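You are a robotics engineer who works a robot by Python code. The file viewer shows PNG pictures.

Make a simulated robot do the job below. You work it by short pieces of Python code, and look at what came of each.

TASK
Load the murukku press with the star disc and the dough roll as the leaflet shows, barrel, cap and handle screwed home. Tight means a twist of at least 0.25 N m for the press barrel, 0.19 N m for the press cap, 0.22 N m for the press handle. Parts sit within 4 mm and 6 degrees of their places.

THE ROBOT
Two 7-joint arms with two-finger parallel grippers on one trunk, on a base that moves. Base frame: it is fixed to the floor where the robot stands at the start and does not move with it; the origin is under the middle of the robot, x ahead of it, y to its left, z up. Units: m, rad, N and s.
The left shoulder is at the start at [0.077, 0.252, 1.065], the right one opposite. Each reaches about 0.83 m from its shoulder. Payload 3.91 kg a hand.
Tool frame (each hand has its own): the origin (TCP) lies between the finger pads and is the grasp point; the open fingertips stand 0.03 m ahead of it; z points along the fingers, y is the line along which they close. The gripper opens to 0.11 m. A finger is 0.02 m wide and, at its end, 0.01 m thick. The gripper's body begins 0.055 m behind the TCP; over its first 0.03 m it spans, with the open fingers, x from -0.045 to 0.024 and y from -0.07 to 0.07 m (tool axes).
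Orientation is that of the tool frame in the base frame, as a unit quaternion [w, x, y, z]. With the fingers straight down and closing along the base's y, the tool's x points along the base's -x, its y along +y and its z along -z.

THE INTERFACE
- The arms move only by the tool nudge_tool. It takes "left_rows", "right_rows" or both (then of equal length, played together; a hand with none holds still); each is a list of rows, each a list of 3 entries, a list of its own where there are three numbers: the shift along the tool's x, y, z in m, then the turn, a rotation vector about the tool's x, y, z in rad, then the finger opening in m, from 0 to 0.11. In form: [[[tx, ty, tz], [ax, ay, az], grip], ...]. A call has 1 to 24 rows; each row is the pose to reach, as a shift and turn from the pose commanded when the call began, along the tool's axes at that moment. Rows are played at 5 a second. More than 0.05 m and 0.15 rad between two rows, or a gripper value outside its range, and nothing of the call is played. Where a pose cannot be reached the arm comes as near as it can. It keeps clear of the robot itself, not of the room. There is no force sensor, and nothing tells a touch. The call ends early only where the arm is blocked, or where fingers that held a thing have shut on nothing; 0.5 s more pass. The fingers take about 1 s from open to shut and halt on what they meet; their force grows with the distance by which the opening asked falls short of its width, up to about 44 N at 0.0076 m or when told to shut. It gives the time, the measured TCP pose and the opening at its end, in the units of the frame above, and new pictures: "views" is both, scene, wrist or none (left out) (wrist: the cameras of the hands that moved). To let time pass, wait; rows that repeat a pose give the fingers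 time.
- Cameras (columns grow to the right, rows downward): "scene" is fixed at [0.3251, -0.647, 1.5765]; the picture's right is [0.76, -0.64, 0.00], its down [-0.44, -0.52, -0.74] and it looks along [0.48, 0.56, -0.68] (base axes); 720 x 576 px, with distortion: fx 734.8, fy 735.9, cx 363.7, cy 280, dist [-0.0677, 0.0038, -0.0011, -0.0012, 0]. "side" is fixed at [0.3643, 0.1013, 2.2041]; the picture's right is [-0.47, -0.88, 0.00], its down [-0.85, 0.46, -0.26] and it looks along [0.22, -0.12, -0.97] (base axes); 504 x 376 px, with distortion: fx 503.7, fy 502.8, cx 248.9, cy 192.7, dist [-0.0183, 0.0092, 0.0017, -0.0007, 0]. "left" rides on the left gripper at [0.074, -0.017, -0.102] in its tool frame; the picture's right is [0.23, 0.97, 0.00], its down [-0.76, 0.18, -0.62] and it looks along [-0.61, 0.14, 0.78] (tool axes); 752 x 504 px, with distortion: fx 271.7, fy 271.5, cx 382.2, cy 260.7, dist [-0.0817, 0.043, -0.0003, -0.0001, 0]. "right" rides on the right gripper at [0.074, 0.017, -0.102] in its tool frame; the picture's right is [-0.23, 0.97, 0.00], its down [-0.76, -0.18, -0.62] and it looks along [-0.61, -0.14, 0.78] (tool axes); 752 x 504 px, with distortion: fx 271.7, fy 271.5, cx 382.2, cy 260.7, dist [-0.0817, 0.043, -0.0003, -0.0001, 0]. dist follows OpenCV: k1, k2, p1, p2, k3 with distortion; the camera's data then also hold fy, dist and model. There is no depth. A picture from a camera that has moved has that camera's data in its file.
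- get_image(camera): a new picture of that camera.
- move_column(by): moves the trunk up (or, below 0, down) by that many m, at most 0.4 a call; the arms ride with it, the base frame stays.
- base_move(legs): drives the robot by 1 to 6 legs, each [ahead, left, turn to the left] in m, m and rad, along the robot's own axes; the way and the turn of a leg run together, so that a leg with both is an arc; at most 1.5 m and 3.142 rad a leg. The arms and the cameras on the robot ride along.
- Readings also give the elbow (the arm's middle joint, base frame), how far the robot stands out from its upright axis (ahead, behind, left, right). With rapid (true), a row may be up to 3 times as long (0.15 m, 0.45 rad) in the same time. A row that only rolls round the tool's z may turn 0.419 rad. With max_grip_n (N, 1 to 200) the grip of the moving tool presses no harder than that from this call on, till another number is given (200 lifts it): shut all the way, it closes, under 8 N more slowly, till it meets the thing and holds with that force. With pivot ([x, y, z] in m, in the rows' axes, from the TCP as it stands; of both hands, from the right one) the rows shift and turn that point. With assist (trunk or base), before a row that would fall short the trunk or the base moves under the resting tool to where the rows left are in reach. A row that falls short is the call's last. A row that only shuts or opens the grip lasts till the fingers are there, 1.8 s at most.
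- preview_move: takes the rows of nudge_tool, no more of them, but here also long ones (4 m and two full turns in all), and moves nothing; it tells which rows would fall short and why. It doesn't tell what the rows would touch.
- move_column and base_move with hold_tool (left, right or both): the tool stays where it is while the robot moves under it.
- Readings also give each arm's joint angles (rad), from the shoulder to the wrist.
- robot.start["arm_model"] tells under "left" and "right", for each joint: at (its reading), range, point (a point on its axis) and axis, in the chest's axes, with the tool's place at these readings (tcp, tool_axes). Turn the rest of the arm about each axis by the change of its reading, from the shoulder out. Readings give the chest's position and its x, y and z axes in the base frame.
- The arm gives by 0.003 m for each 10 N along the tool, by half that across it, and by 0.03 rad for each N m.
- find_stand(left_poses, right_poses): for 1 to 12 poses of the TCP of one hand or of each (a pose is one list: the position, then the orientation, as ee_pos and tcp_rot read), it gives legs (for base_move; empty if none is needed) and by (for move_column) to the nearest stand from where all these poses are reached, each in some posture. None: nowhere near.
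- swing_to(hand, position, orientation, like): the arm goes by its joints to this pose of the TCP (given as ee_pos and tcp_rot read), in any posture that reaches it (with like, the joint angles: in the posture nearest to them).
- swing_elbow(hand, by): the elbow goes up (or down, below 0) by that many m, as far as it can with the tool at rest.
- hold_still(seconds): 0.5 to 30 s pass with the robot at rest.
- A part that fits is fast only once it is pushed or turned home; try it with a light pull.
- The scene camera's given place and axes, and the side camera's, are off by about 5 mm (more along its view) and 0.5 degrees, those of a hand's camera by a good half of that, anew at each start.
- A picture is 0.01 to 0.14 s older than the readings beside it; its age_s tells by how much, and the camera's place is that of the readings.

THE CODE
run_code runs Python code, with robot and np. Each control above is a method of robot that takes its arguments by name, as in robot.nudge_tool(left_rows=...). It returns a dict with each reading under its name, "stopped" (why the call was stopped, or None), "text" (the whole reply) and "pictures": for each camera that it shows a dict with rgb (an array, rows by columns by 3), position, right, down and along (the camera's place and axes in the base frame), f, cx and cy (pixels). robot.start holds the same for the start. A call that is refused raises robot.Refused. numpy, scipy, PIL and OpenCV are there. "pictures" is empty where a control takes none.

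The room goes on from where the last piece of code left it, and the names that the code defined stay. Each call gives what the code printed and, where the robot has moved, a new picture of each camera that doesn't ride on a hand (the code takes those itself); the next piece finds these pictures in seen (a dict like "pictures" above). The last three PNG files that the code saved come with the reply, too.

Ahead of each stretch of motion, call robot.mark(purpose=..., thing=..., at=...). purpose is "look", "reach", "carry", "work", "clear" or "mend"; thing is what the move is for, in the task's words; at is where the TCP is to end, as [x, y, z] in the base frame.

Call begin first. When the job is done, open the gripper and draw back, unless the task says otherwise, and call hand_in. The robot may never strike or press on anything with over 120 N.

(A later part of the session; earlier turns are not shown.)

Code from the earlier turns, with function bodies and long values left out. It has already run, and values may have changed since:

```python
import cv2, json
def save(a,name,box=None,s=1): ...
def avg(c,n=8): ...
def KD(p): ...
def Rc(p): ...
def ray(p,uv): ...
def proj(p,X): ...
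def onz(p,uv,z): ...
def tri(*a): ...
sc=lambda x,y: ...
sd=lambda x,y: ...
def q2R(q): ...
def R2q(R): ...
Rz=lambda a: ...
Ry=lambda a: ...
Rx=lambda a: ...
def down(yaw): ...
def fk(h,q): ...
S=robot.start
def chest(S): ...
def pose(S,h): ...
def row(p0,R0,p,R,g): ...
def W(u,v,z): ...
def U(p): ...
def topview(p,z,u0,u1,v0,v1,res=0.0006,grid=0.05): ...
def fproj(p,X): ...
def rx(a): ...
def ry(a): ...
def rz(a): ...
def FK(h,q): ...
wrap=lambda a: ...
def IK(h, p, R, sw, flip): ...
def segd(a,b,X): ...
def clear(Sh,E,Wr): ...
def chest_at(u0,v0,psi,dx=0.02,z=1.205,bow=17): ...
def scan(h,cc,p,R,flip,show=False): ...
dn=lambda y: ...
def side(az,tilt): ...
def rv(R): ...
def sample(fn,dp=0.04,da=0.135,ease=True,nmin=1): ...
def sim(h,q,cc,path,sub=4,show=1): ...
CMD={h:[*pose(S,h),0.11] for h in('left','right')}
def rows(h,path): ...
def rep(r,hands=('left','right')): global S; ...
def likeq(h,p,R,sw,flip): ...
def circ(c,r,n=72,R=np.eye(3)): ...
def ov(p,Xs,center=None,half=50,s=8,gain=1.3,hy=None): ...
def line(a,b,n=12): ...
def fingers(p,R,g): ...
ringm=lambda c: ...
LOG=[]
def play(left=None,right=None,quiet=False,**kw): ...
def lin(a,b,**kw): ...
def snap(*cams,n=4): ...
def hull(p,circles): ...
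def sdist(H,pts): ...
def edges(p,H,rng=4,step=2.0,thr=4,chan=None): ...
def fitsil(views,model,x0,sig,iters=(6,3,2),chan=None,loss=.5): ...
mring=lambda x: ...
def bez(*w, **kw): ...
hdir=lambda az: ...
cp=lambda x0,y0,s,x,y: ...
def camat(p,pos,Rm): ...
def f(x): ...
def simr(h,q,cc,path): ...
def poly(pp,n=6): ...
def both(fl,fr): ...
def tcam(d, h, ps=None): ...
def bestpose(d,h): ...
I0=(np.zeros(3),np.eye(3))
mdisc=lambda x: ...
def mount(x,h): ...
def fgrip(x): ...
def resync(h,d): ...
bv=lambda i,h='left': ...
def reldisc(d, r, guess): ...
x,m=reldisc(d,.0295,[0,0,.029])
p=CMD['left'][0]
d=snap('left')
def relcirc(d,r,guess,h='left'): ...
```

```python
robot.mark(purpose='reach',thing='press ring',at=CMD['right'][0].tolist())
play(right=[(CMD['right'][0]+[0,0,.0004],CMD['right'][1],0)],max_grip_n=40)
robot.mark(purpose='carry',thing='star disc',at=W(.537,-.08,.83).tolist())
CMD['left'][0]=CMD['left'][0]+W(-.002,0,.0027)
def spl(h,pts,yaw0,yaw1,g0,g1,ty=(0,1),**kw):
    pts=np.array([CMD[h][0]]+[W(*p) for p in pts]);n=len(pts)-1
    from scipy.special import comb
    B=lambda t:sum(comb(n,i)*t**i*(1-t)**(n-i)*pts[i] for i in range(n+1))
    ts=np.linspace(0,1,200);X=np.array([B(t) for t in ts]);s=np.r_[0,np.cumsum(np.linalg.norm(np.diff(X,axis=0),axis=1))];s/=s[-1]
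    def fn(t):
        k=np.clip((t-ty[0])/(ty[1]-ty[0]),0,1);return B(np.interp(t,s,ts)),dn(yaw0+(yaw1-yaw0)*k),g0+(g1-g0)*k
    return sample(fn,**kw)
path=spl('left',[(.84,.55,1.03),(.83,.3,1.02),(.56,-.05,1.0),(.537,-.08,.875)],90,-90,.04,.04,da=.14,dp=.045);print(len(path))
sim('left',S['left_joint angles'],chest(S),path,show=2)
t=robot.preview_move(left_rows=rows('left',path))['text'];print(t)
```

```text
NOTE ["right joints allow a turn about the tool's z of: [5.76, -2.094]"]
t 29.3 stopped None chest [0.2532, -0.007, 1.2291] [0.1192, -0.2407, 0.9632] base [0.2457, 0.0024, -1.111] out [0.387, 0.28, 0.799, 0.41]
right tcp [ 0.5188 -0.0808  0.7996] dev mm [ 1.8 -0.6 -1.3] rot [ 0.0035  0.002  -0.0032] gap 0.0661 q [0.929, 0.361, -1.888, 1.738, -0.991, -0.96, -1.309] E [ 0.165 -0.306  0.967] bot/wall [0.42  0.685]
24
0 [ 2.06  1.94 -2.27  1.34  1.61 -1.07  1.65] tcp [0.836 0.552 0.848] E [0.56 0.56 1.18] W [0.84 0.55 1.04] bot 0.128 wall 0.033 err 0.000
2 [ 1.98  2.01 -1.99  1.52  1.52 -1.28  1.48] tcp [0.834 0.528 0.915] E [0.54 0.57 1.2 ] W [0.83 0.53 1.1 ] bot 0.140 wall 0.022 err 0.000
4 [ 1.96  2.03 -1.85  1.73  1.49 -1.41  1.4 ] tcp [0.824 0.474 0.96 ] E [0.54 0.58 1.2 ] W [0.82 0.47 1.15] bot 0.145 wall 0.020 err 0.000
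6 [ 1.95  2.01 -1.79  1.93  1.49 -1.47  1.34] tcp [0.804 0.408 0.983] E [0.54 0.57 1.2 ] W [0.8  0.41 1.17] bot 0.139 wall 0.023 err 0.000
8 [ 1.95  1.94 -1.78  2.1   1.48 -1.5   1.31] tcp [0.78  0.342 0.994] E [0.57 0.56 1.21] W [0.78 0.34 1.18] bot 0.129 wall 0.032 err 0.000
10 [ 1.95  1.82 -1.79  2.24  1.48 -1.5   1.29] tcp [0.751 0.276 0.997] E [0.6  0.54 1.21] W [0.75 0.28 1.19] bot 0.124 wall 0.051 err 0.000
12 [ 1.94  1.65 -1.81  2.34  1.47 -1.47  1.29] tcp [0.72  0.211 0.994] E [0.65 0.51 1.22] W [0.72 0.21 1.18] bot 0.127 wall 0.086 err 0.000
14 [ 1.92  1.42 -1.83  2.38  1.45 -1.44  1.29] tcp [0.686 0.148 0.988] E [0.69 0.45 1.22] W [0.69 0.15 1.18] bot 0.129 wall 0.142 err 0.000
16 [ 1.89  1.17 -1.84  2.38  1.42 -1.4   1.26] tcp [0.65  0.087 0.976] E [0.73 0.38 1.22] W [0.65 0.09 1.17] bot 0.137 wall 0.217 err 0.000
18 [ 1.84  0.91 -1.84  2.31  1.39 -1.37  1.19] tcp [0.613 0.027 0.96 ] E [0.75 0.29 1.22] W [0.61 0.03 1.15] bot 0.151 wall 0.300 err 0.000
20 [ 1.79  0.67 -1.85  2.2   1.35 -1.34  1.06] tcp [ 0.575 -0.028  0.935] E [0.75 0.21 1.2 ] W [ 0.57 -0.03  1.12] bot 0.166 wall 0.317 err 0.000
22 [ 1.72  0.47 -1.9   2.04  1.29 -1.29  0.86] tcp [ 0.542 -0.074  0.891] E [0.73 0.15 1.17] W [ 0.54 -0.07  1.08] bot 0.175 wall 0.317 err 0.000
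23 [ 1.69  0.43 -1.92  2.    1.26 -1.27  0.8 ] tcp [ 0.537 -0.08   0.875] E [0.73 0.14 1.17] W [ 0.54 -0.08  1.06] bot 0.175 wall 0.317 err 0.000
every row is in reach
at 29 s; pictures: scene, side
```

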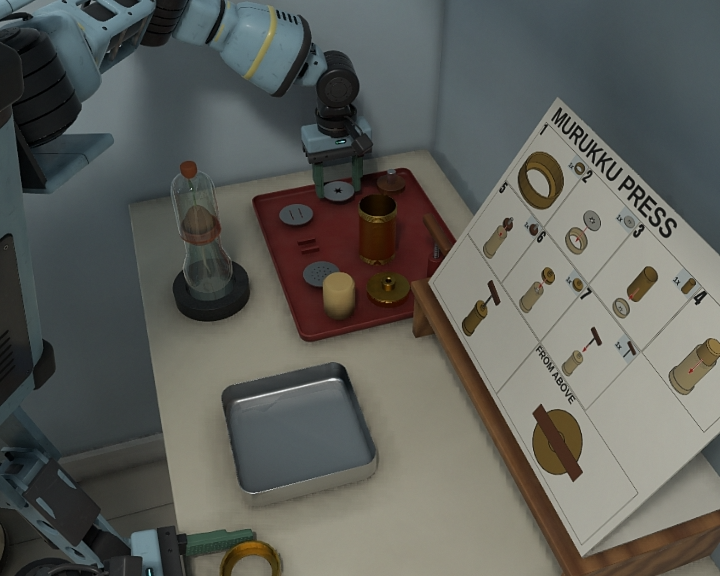

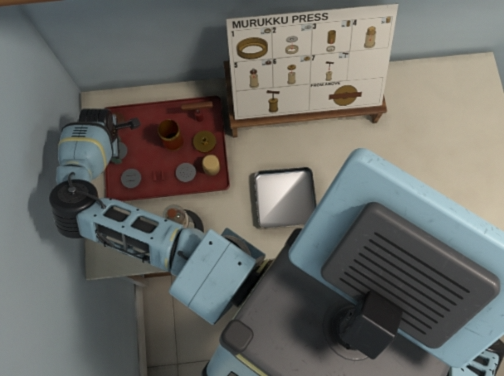

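```python
r=play(left=path,max_grip_n=15);rep(r,['right'])
d=snap('left','right','scene');print(relcirc(d,.0295,[0,0,.0265]))
save(np.vstack([ov(d['left'],[],(378,200),200,4,hy=110,gain=1.4),ov(d['right'],[],(378,170),200,4,hy=150,gain=1.2)]),'a.png',None,.8)
```

```text
NOTE ["left joints allow a turn about the tool's z of: [3.84, -2.269]"]
t 34.7 stopped None chest [0.2528, -0.008, 1.2296] [0.1204, -0.2433, 0.9625] base [0.2457, 0.0024, -1.111] out [0.417, 0.28, 0.436, 0.411]
left tcp [ 0.5345 -0.0766  0.8762] dev mm [-2.5  3.4  1.2] rot [-0.0044  0.0006  0.0024] gap 0.0564 q [1.686, 0.44, -1.911, 2.026, 1.25, -1.272, 0.819] E [0.726 0.143 1.164] bot/wall [0.175 0.318]
t 34.7 stopped None chest [0.2528, -0.008, 1.2296] [0.1204, -0.2433, 0.9625] base [0.2457, 0.0024, -1.111] out [0.417, 0.28, 0.436, 0.411]
right tcp [ 0.5187 -0.0809  0.7996] dev mm [ 1.7 -0.7 -1.3] rot [ 0.0035  0.002  -0.0032] gap 0.0661 q [0.93, 0.361, -1.887, 1.742, -0.99, -0.96, -1.312] E [ 0.163 -0.306  0.962] bot/wall [0.42  0.685]
snap 15 left cam in read [ 0.0741 -0.0173 -0.1022] in cmd [ 0.0779 -0.0199 -0.1031] in fk [ 0.0744 -0.0161 -0.1019]
snap 15 right cam in read [ 0.074   0.0154 -0.1031] in cmd [ 0.0732  0.0161 -0.101 ] in fk [ 0.0735  0.0158 -0.1025]
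(array([ 0.0006, -0.0005,  0.0263,  0.0295,  0.0116, -0.0036]), 0.21312992401142594)
at 35 s; pictures: scene, side, a.png
```

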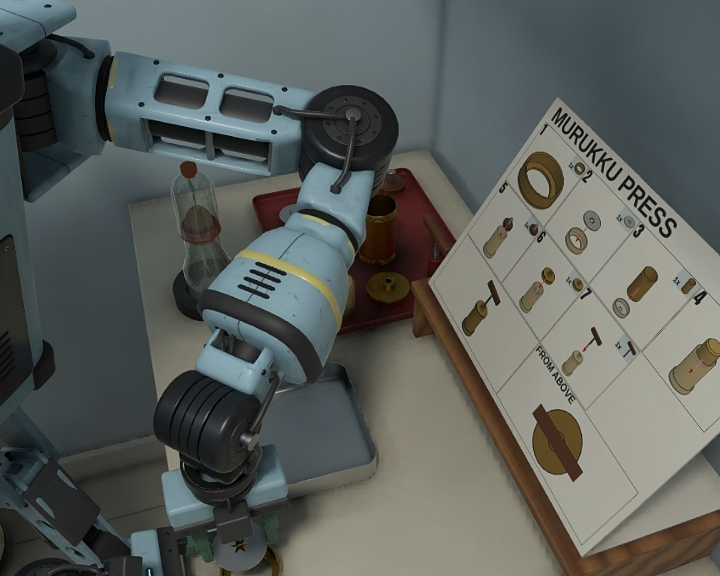

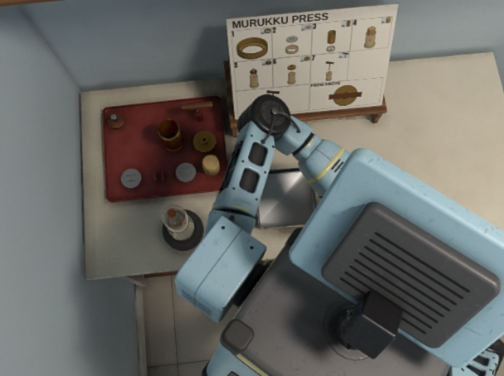

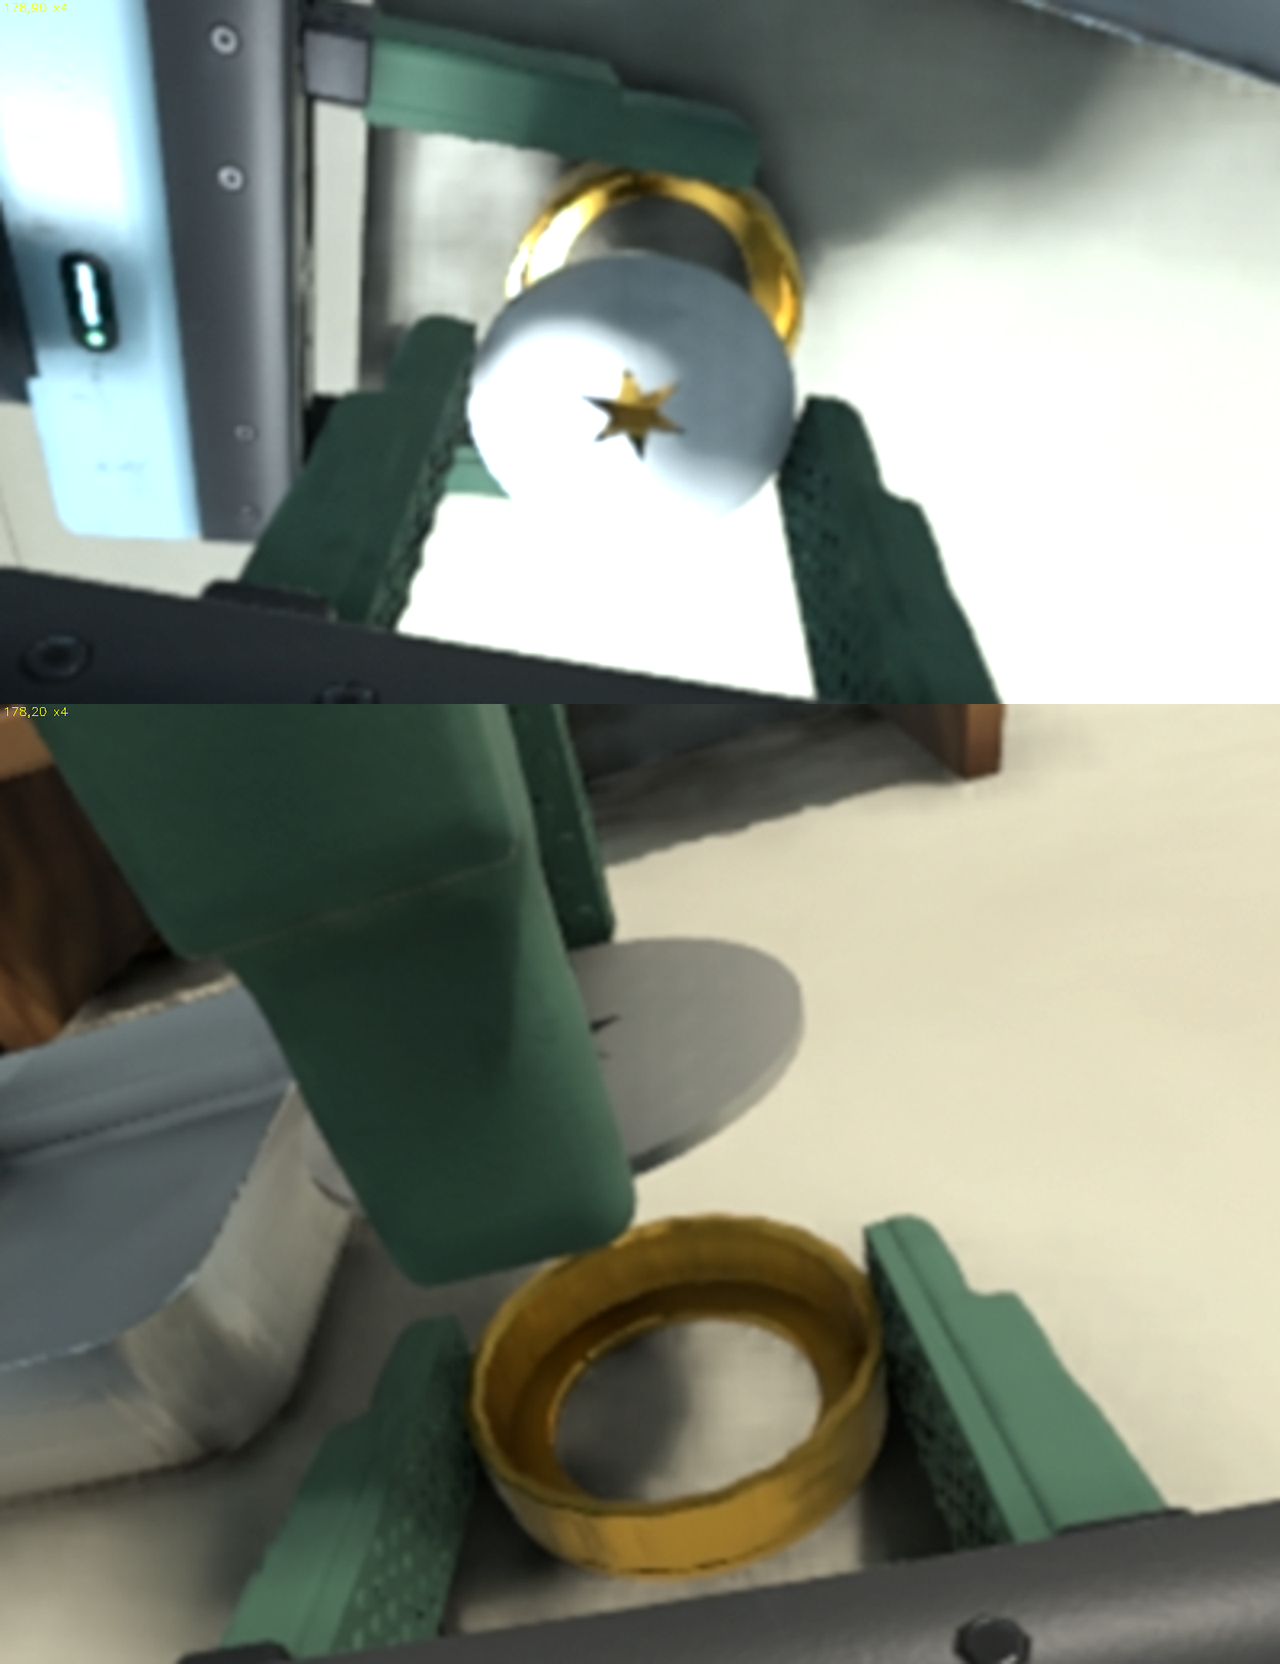

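```python
bp=bestpose(d,'left');print(U(bp[0]),U(rv(bp[1]@dn(-90).T)))
CMD['left'][0]=bp[0];CMD['left'][1]=cv2.Rodrigues(.7*rv(bp[1]@CMD['left'][1].T))[0]@CMD['left'][1]
path=bez(CMD['left'],(W(.537,-.0805,.85),dn(-90),.04),(W(.537,-.0805,.836),dn(-90),.04),dp=.018)
t=robot.preview_move(left_rows=rows('left',path+[(W(.537,-.0805,.828),dn(-90),.07)]))['text'];print(t)
r=play(left=path)
d=snap('left','right','scene');bp=bestpose(d,'left');print(U(bp[0]),U(rv(bp[1]@dn(-90).T)))
RP=(np.mean([bestpose(LOG[i],'right')[0] for i in(15,16)],0),bestpose(d,'right')[1]);vr=tcam(d,'right',RP)
xr,E,m=fitsil([tcam(LOG[15],'right',RP)],mring,[.537,-.08,.7825,.034,.016],[.1,.1,.1,1e-5,.003]);print(xr,m)
dm=[circ(bp[0]+bp[1]@[.0003,-.0004,.0264],.0295),fingers(*bp,.06)]
save(ov(vr,mring(xr)+dm,(378,215),110,7,hy=85),'a.png')
save(ov(tcam(d,'left',bp),mring(xr)+dm,(378,205),110,7,hy=75,gain=1.1),'b.png')
```

```text
[ 0.5337 -0.0763  0.876 ] [-0.0022  0.0029  0.0016]
every row is in reach
NOTE ["left joints allow a turn about the tool's z of: [3.84, -2.793]"]
t 35.9 stopped None chest [0.2531, -0.0068, 1.2298] [0.1191, -0.2406, 0.9633] base [0.2457, 0.0024, -1.111] out [0.421, 0.28, 0.428, 0.41]
left tcp [ 0.5406 -0.0827  0.8366] dev mm [ 3.6 -2.2  0.6] rot [-0.0061  0.0017  0.0024] gap 0.0564 q [1.625, 0.412, -1.957, 1.925, 1.197, -1.206, 0.782] E [0.717 0.138 1.147] bot/wall [0.17  0.317]
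snap 16 left cam in read [ 0.0724 -0.0177 -0.1023] in cmd [ 0.0707 -0.0141 -0.1025] in fk [ 0.0725 -0.017  -0.1018]
snap 16 right cam in read [ 0.074   0.0154 -0.1031] in cmd [ 0.0731  0.016  -0.101 ] in fk [ 0.0736  0.0161 -0.103 ]
[ 0.5399 -0.0829  0.8365] [-0.0034  0.0036  0.0026]
[ 0.5361 -0.0806  0.7835  0.034   0.0154] 0.4219409449348177
at 36 s; pictures: scene, side, a.png, b.png
```

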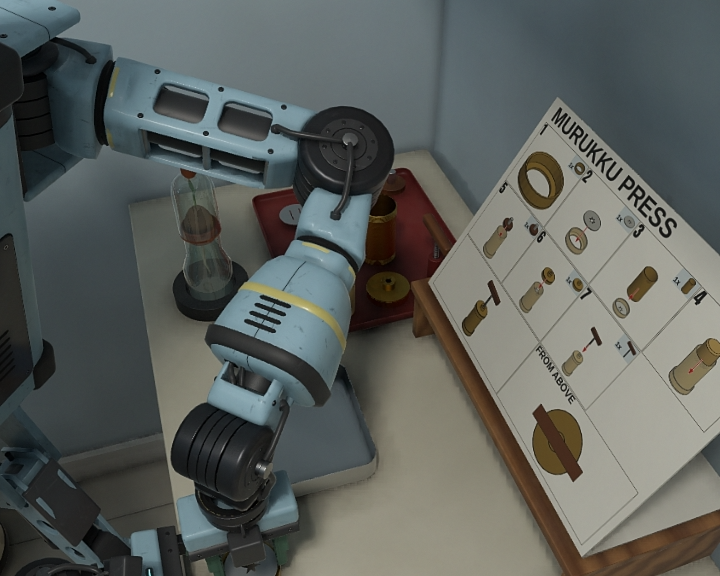

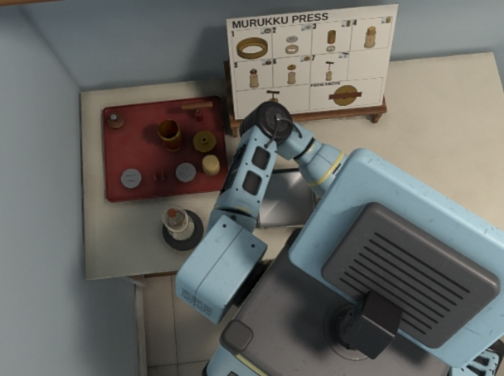

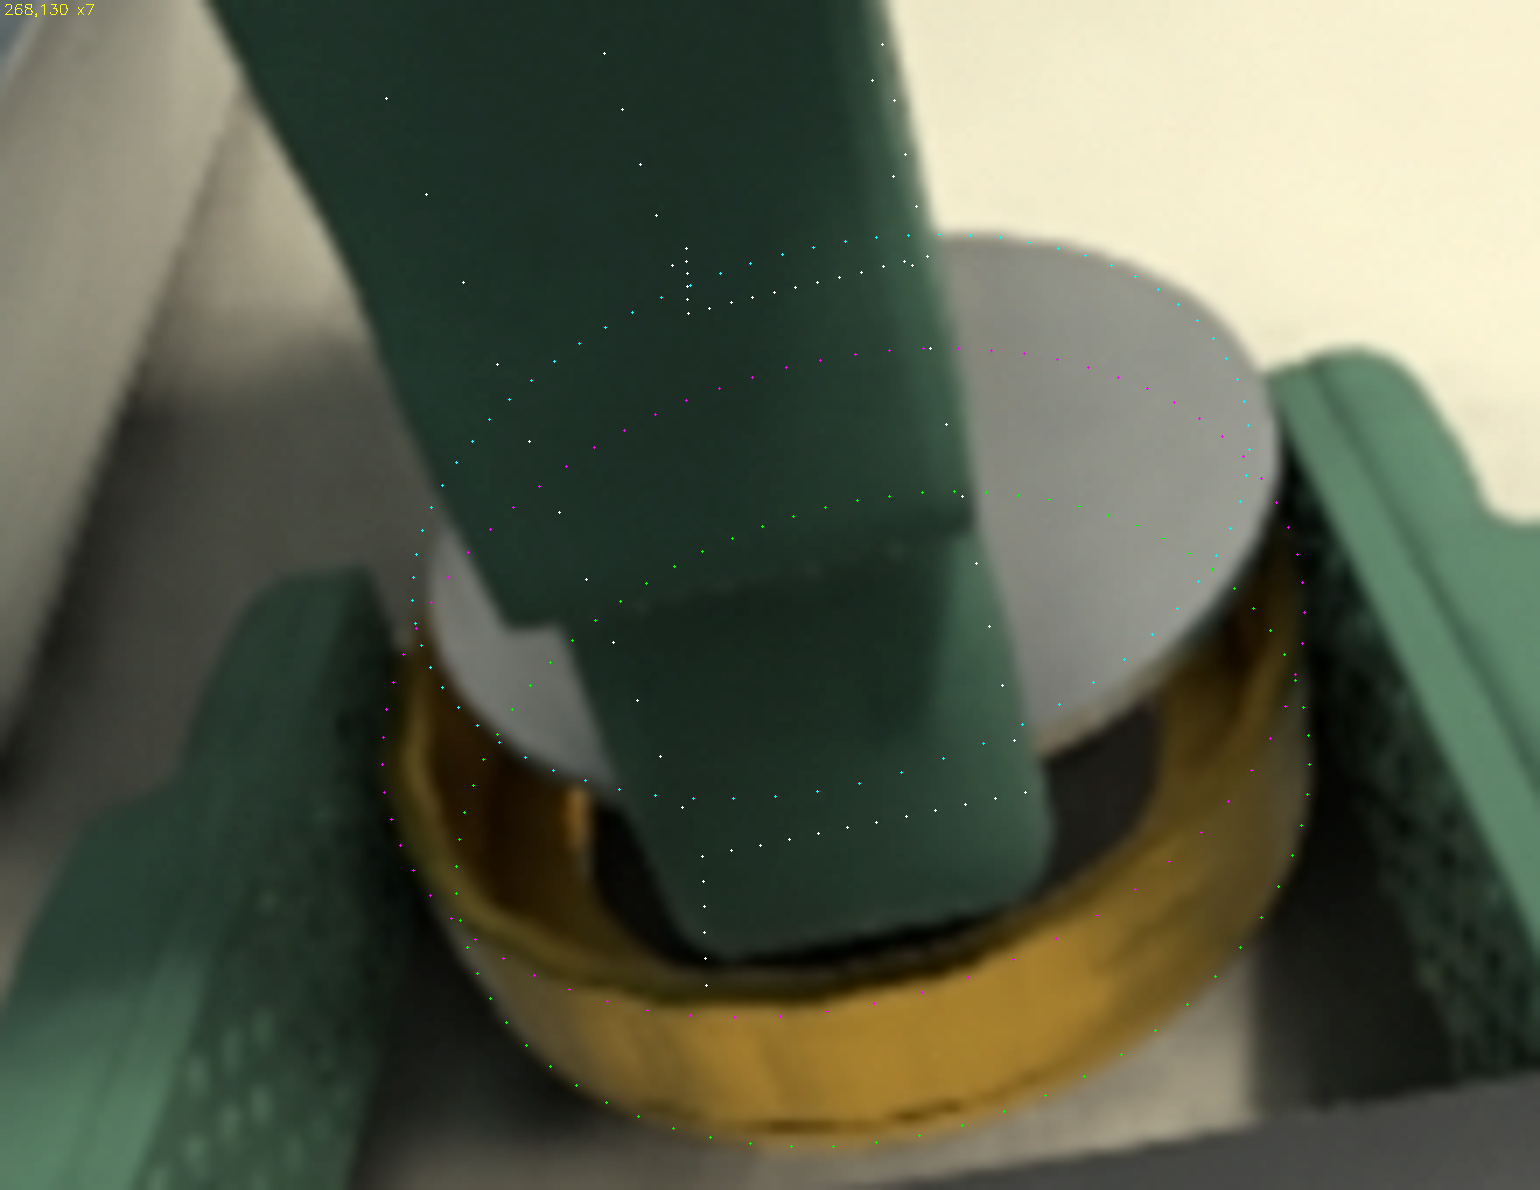

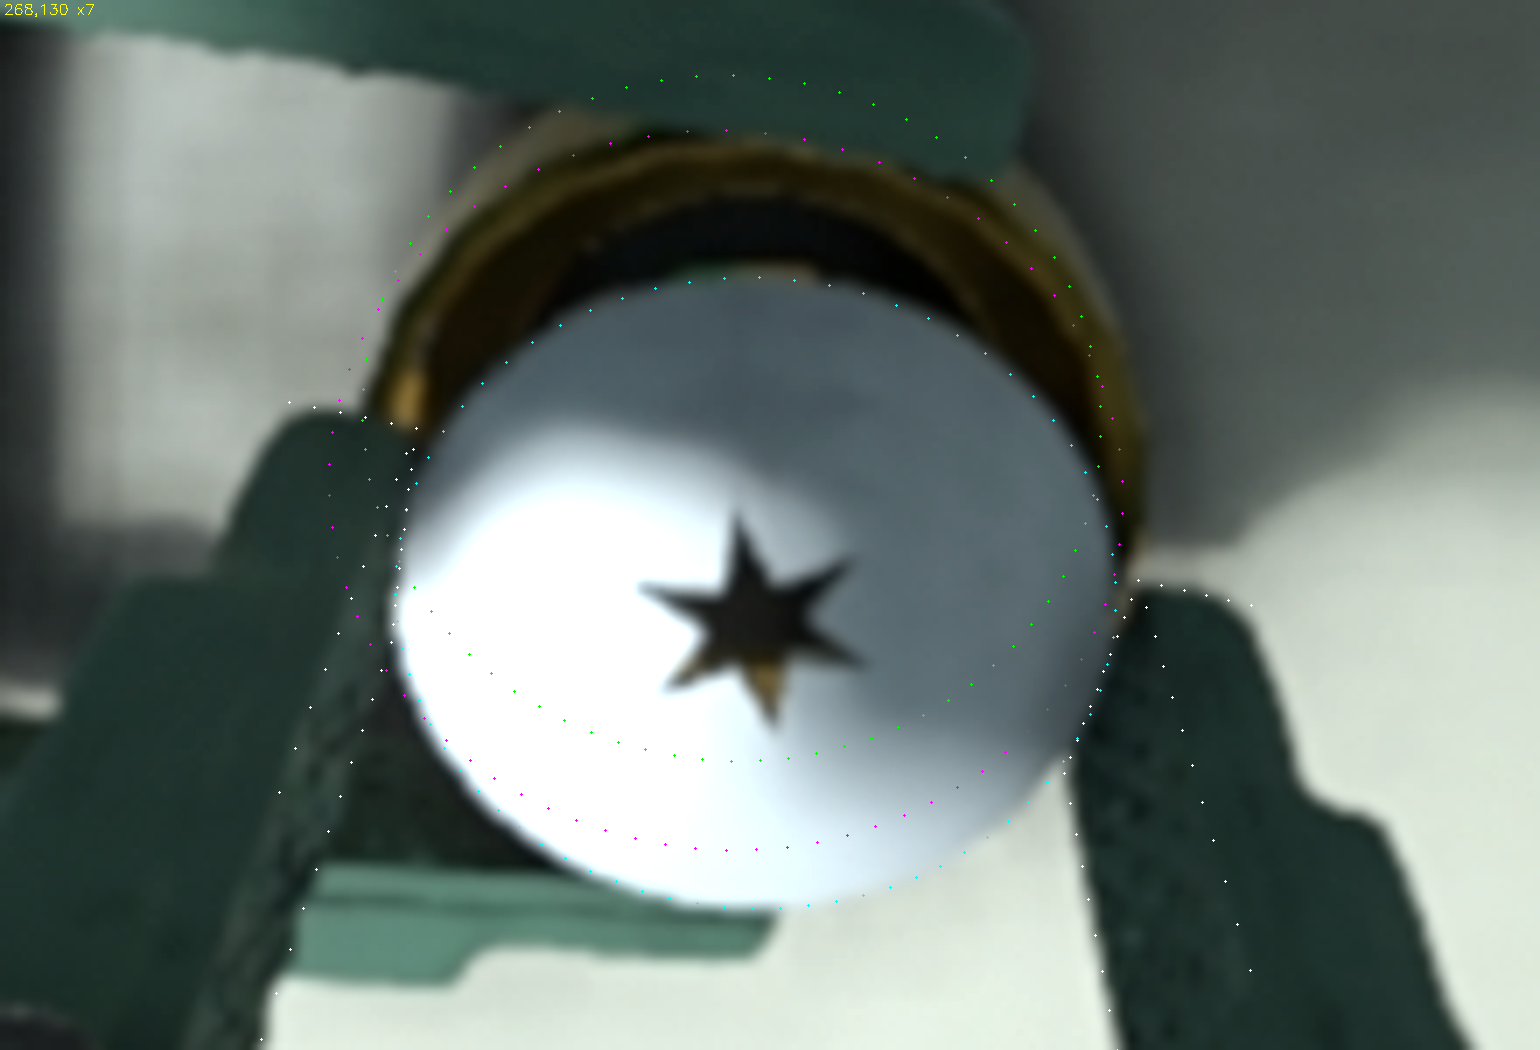

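```python
p=CMD['left'][0]+W(-.001,.003,-.0055)
r=play(left=[(p+[0,0,.002],dn(-90),.04),(p,dn(-90),.04)])
d=snap('left','right');bp=bestpose(d,'left');print(U(bp[0]),U(rv(bp[1]@dn(-90).T)))
def showdisc(d,off):
    # overlays assuming disc-top centre = ring-top centre + off
    c=W(xr[0],xr[1],xr[2]+xr[4])+W(*off);ps=(c-bp[1]@[.0003,-.0004,.0264],bp[1])
    ms=mring(xr)+[circ(c,.0295),fingers(*ps,.06),circ(W(xr[0],xr[1],xr[2]+xr[4]),.031)]
    save(ov(tcam(d,'right',RP),ms,(388,235),85,9,hy=65,gain=1.6),'a.png')
    save(ov(tcam(d,'left',ps),ms,(378,205),85,9,hy=65,gain=1.6),'b.png')
showdisc(d,(0,0,.0057))
```

```text
NOTE ["left joints allow a turn about the tool's z of: [3.84, -2.967]"]
t 36.8 stopped None chest [0.2531, -0.0069, 1.2298] [0.1191, -0.2407, 0.9633] base [0.2457, 0.0024, -1.111] out [0.42, 0.28, 0.428, 0.41]
left tcp [ 0.5381 -0.0798  0.8297] dev mm [ 2.1 -2.3 -0.8] rot [ 0.0028  0.0005 -0.0065] gap 0.0564 q [1.614, 0.408, -1.967, 1.922, 1.187, -1.206, 0.778] E [0.718 0.139 1.139] bot/wall [0.169 0.317]
snap 17 left cam in read [ 0.0739 -0.0156 -0.1033] in cmd [ 0.0714 -0.013  -0.1027] in fk [ 0.0733 -0.0154 -0.1024]
snap 17 right cam in read [ 0.0735  0.0161 -0.1029] in cmd [ 0.0731  0.0162 -0.1009] in fk [ 0.0738  0.0158 -0.1029]
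[ 0.5384 -0.0792  0.8301] [ 0.0053  0.0016 -0.0066]
at 37 s; pictures: scene, side, a.png, b.png
```

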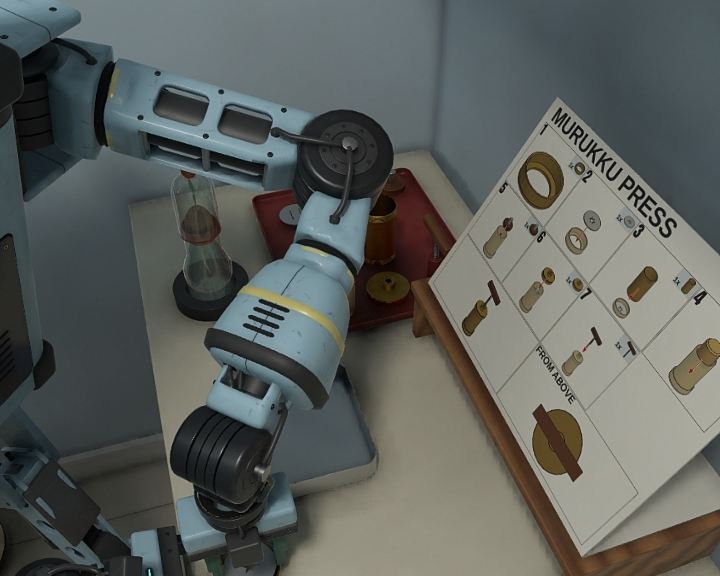

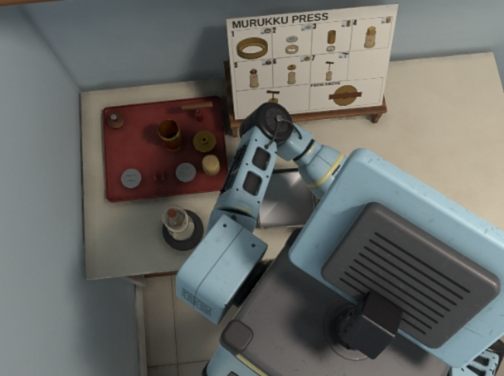

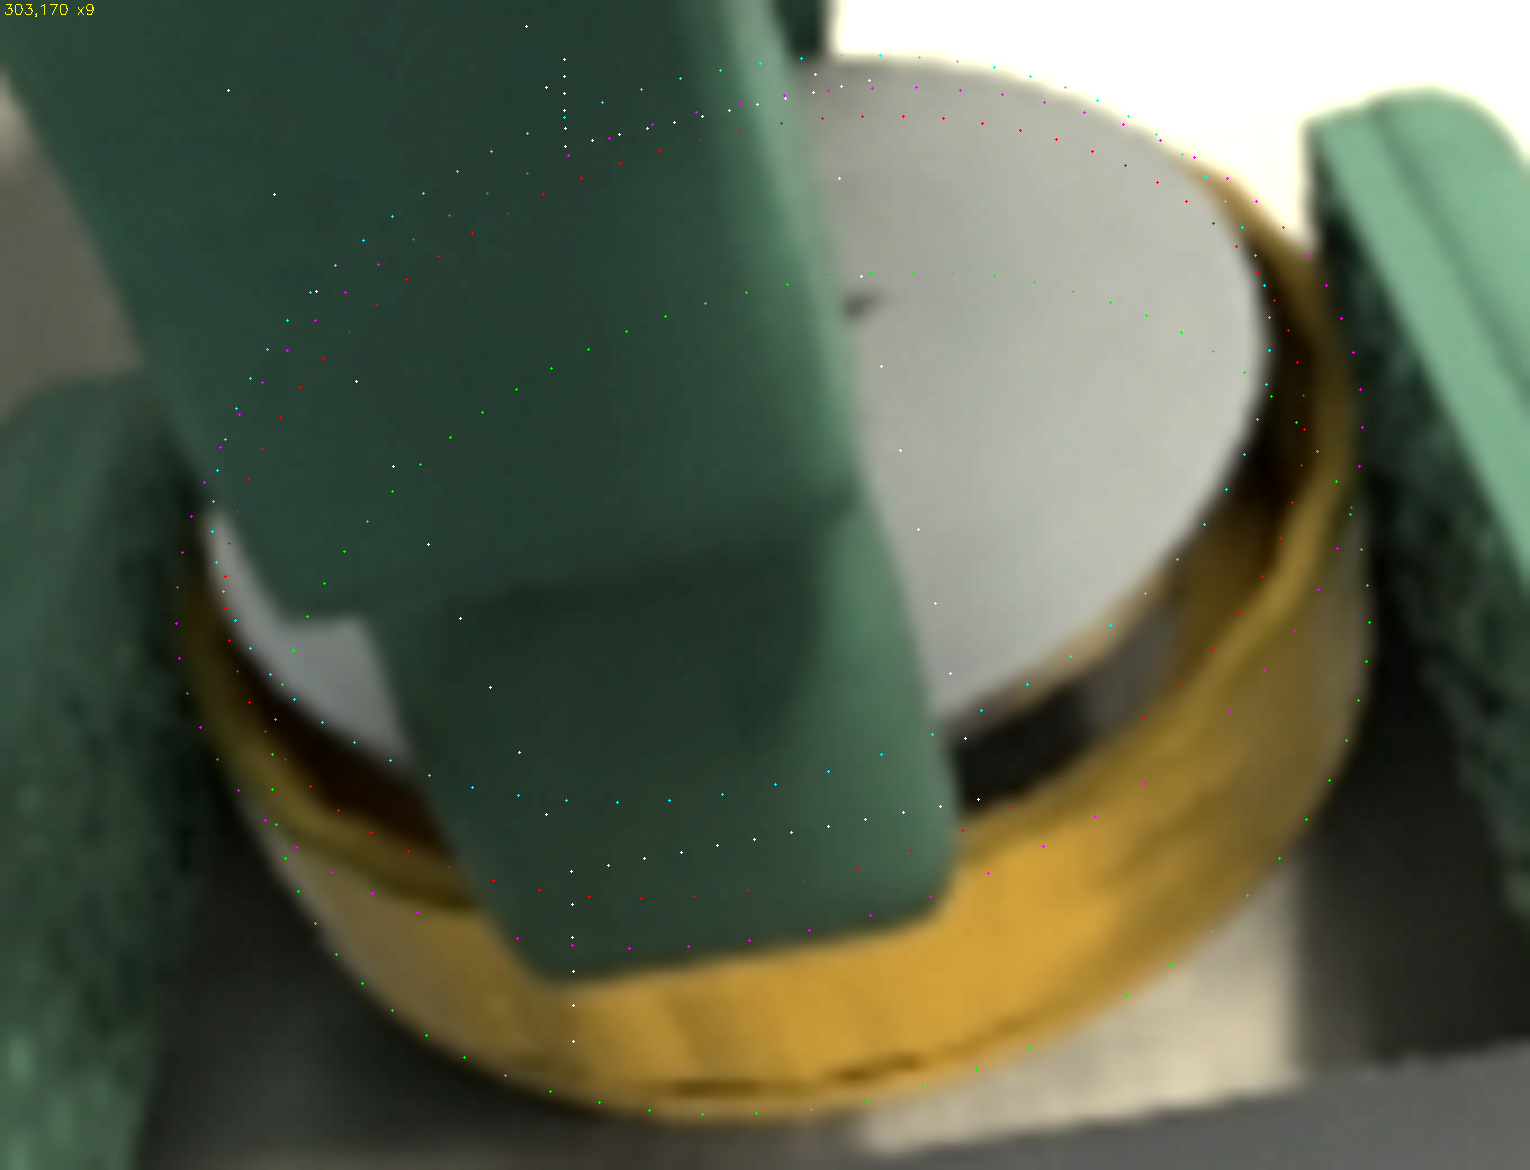

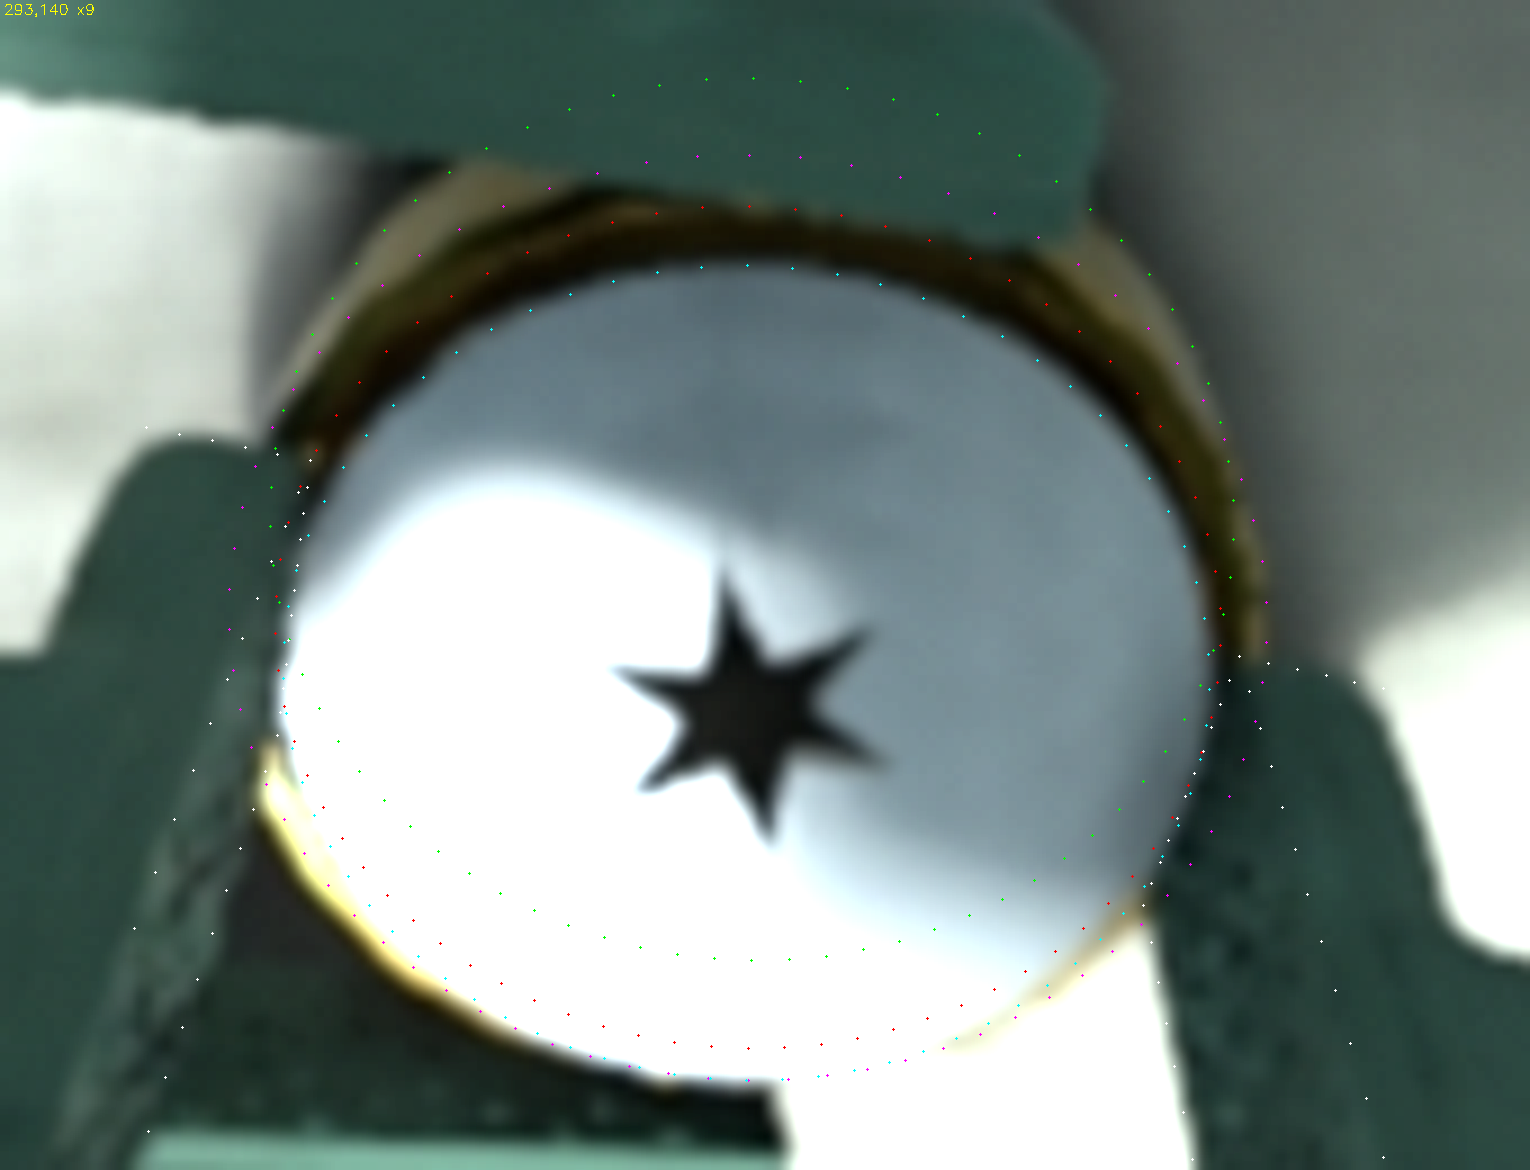

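```python
LRING=U(bp[0]).copy()  # left-hand reading when centred on the ring
robot.mark(purpose='clear',thing='star disc',at=W(.56,-.05,.92).tolist())
p=CMD['left'][0]
r=play(left=[(p,dn(-90),.068)])
d=snap('left','right')
save(np.hstack([ov(d['right'],[],(388,235),85,5,hy=65,gain=1.6),ov(d['left'],[],(378,205),85,5,hy=65,gain=1.3)]),'a.png')
```

```text
NOTE ["left joints allow a turn about the tool's z of: [3.84, -2.967]"]
t 37.3 stopped None chest [0.2531, -0.0068, 1.2298] [0.1191, -0.2406, 0.9633] base [0.2457, 0.0024, -1.111] out [0.42, 0.28, 0.428, 0.41]
left tcp [ 0.5383 -0.0797  0.8299] dev mm [ 2.3 -2.2 -0.6] rot [ 0.0028  0.0005 -0.0065] gap 0.0674 q [1.614, 0.41, -1.965, 1.922, 1.187, -1.206, 0.778] E [0.719 0.141 1.139] bot/wall [0.169 0.317]
snap 18 left cam in read [ 0.074  -0.0156 -0.1032] in cmd [ 0.0716 -0.0128 -0.1028] in fk [ 0.0736 -0.0158 -0.1021]
snap 18 right cam in read [ 0.0732  0.0164 -0.103 ] in cmd [ 0.073   0.0161 -0.1009] in fk [ 0.0739  0.0156 -0.103 ]
at 37 s; pictures: scene, side, a.png
```

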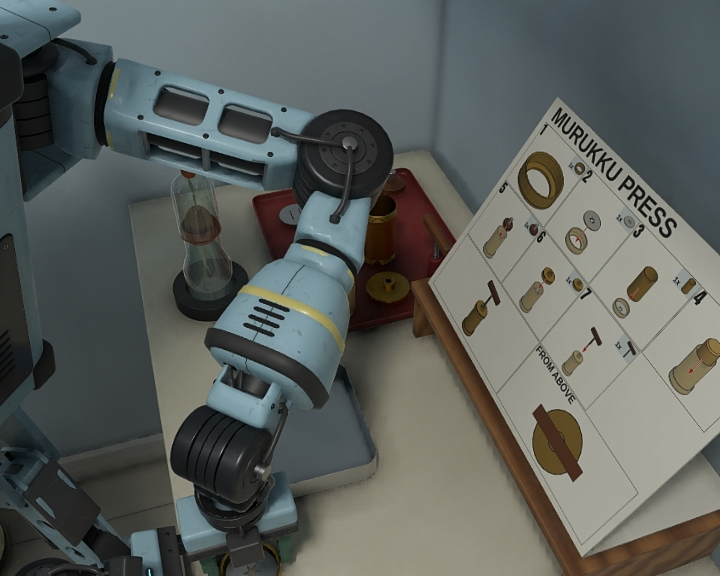

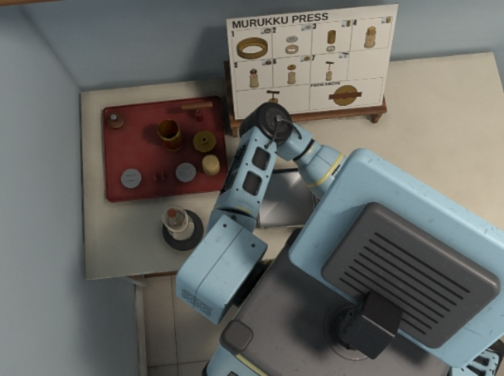

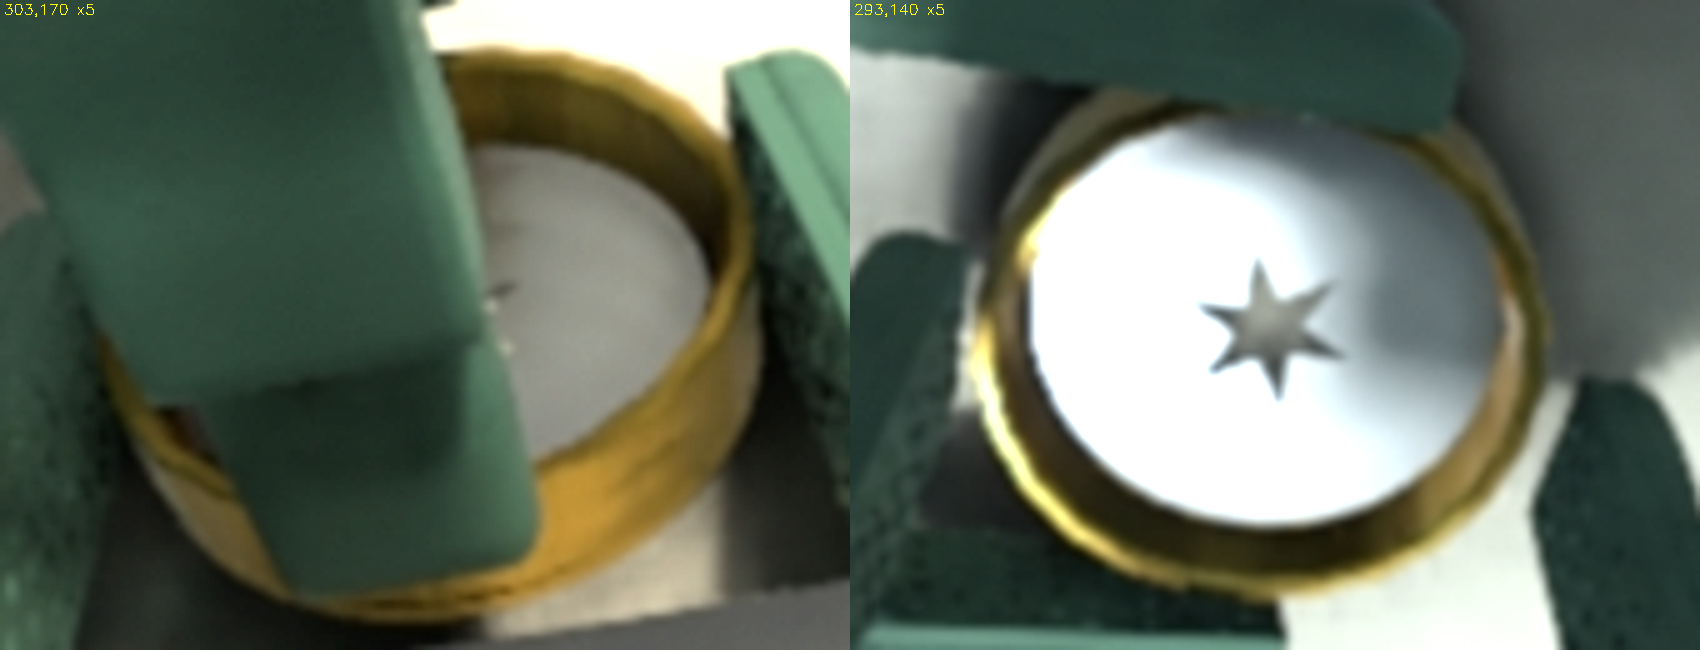

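```python
x,m=relcirc(d,.0295,[0,0,.045]);print('disc in ring',x,m,U(bp[0]+bp[1]@x[:3]))
xb,E,m=fitsil([bv(8)],mdisc,[.852,.387,.885,.030],[.1,.1,1e-5,.01],iters=(8,4,2));print('barrel',xb,m)
CMD['left'][0]=CMD['left'][0]+W(.001,-.001,0)
robot.mark(purpose='reach',thing='press barrel',at=W(xb[0],xb[1],.893).tolist())
path=spl('left',[(.54,-.078,.99),(.66,.08,1.03),(.84,.37,1.03),(xb[0],xb[1],.945)],-90,30,.068,.08,ty=(.1,.97),da=.14,dp=.045);print(len(path))
sim('left',S['left_joint angles'],chest(S),path,show=3)
t=robot.preview_move(left_rows=rows('left',path))['text'];print(t)
if t.startswith('every'):
    play(left=path);d=snap('left','right','scene');n=len(LOG)-1
    xb,E,m=fitsil([bv(8),bv(n)],mdisc,xb,[.1,.1,.1,.01],iters=(8,4,2));print('barrel',xb,m,U(bestpose(d,'left')[0]))
    save(np.hstack([ov(bv(n),mdisc(xb),None,80,5,gain=2),ov(bv(8),mdisc(xb),None,80,5,gain=2)]),'a.png')
    save(ov(d['right'],[],(388,235),85,6,hy=65,gain=1.2),'b.png')
    save(d['left']['rgb'],'c.png',None,2)
```

```text
disc in ring [-0.0005 -0.0001  0.0428  0.0295  0.0148  0.0435] 0.2505717650803376 [ 0.5381 -0.0794  0.7873]
barrel [0.8509 0.3871 0.885  0.0283] 0.1075054434464846
18
0 [ 1.65  0.43 -1.94  1.97  1.22 -1.23  0.8 ] tcp [ 0.538 -0.077  0.853] E [0.72 0.14 1.15] W [ 0.54 -0.08  1.04] bot 0.171 wall 0.317 err 0.000
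3 [ 1.83  0.69 -1.85  2.22  1.38 -1.35  0.99] tcp [ 0.579 -0.023  0.949] E [0.75 0.22 1.21] W [ 0.58 -0.02  1.14] bot 0.168 wall 0.317 err 0.000
6 [ 1.92  1.08 -1.83  2.36  1.47 -1.41  1.14] tcp [0.64  0.064 0.99 ] E [0.74 0.35 1.23] W [0.64 0.06 1.18] bot 0.147 wall 0.244 err 0.000
9 [ 1.98  1.47 -1.82  2.35  1.5  -1.48  1.15] tcp [0.704 0.159 1.006] E [0.69 0.47 1.23] W [0.7  0.16 1.2 ] bot 0.131 wall 0.129 err 0.000
12 [ 1.99  1.73 -1.8   2.19  1.5  -1.52  1.14] tcp [0.767 0.255 1.005] E [0.62 0.53 1.21] W [0.77 0.26 1.2 ] bot 0.131 wall 0.067 err 0.000
15 [ 1.98  1.84 -1.83  1.91  1.49 -1.46  1.18] tcp [0.827 0.35  0.983] E [0.59 0.55 1.21] W [0.83 0.35 1.17] bot 0.134 wall 0.047 err 0.000
17 [ 1.96  1.83 -1.92  1.75  1.5  -1.34  1.18] tcp [0.851 0.387 0.945] E [0.6  0.55 1.21] W [0.85 0.39 1.13] bot 0.133 wall 0.049 err 0.000
every row is in reach
NOTE ["left joints allow a turn about the tool's z of: [4.189, -1.745]"]
t 41.4 stopped None chest [0.2531, -0.0067, 1.2319] [0.1179, -0.2382, 0.964] base [0.2457, 0.0024, -1.111] out [0.386, 0.28, 0.684, 0.41]
left tcp [0.8549 0.3874 0.9445] dev mm [ 4.   0.3 -0.5] rot [-0.0027  0.0009  0.0028] gap 0.0794 q [1.955, 1.82, -1.929, 1.728, 1.504, -1.33, 1.175] E [0.598 0.544 1.209] bot/wall [0.135 0.05 ]
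snap 19 left cam in read [ 0.0734 -0.0193 -0.1013] in cmd [ 0.0695 -0.021  -0.101 ] in fk [ 0.0732 -0.0196 -0.1007]
snap 19 right cam in read [ 0.0732  0.0165 -0.103 ] in cmd [ 0.073   0.016  -0.1009] in fk [ 0.0728  0.0156 -0.1029]
barrel [0.8505 0.3872 0.8854 0.0285] 0.3379995688706572 [0.8552 0.3867 0.9443]
at 41 s; pictures: scene, side, a.png, b.png, c.png
```

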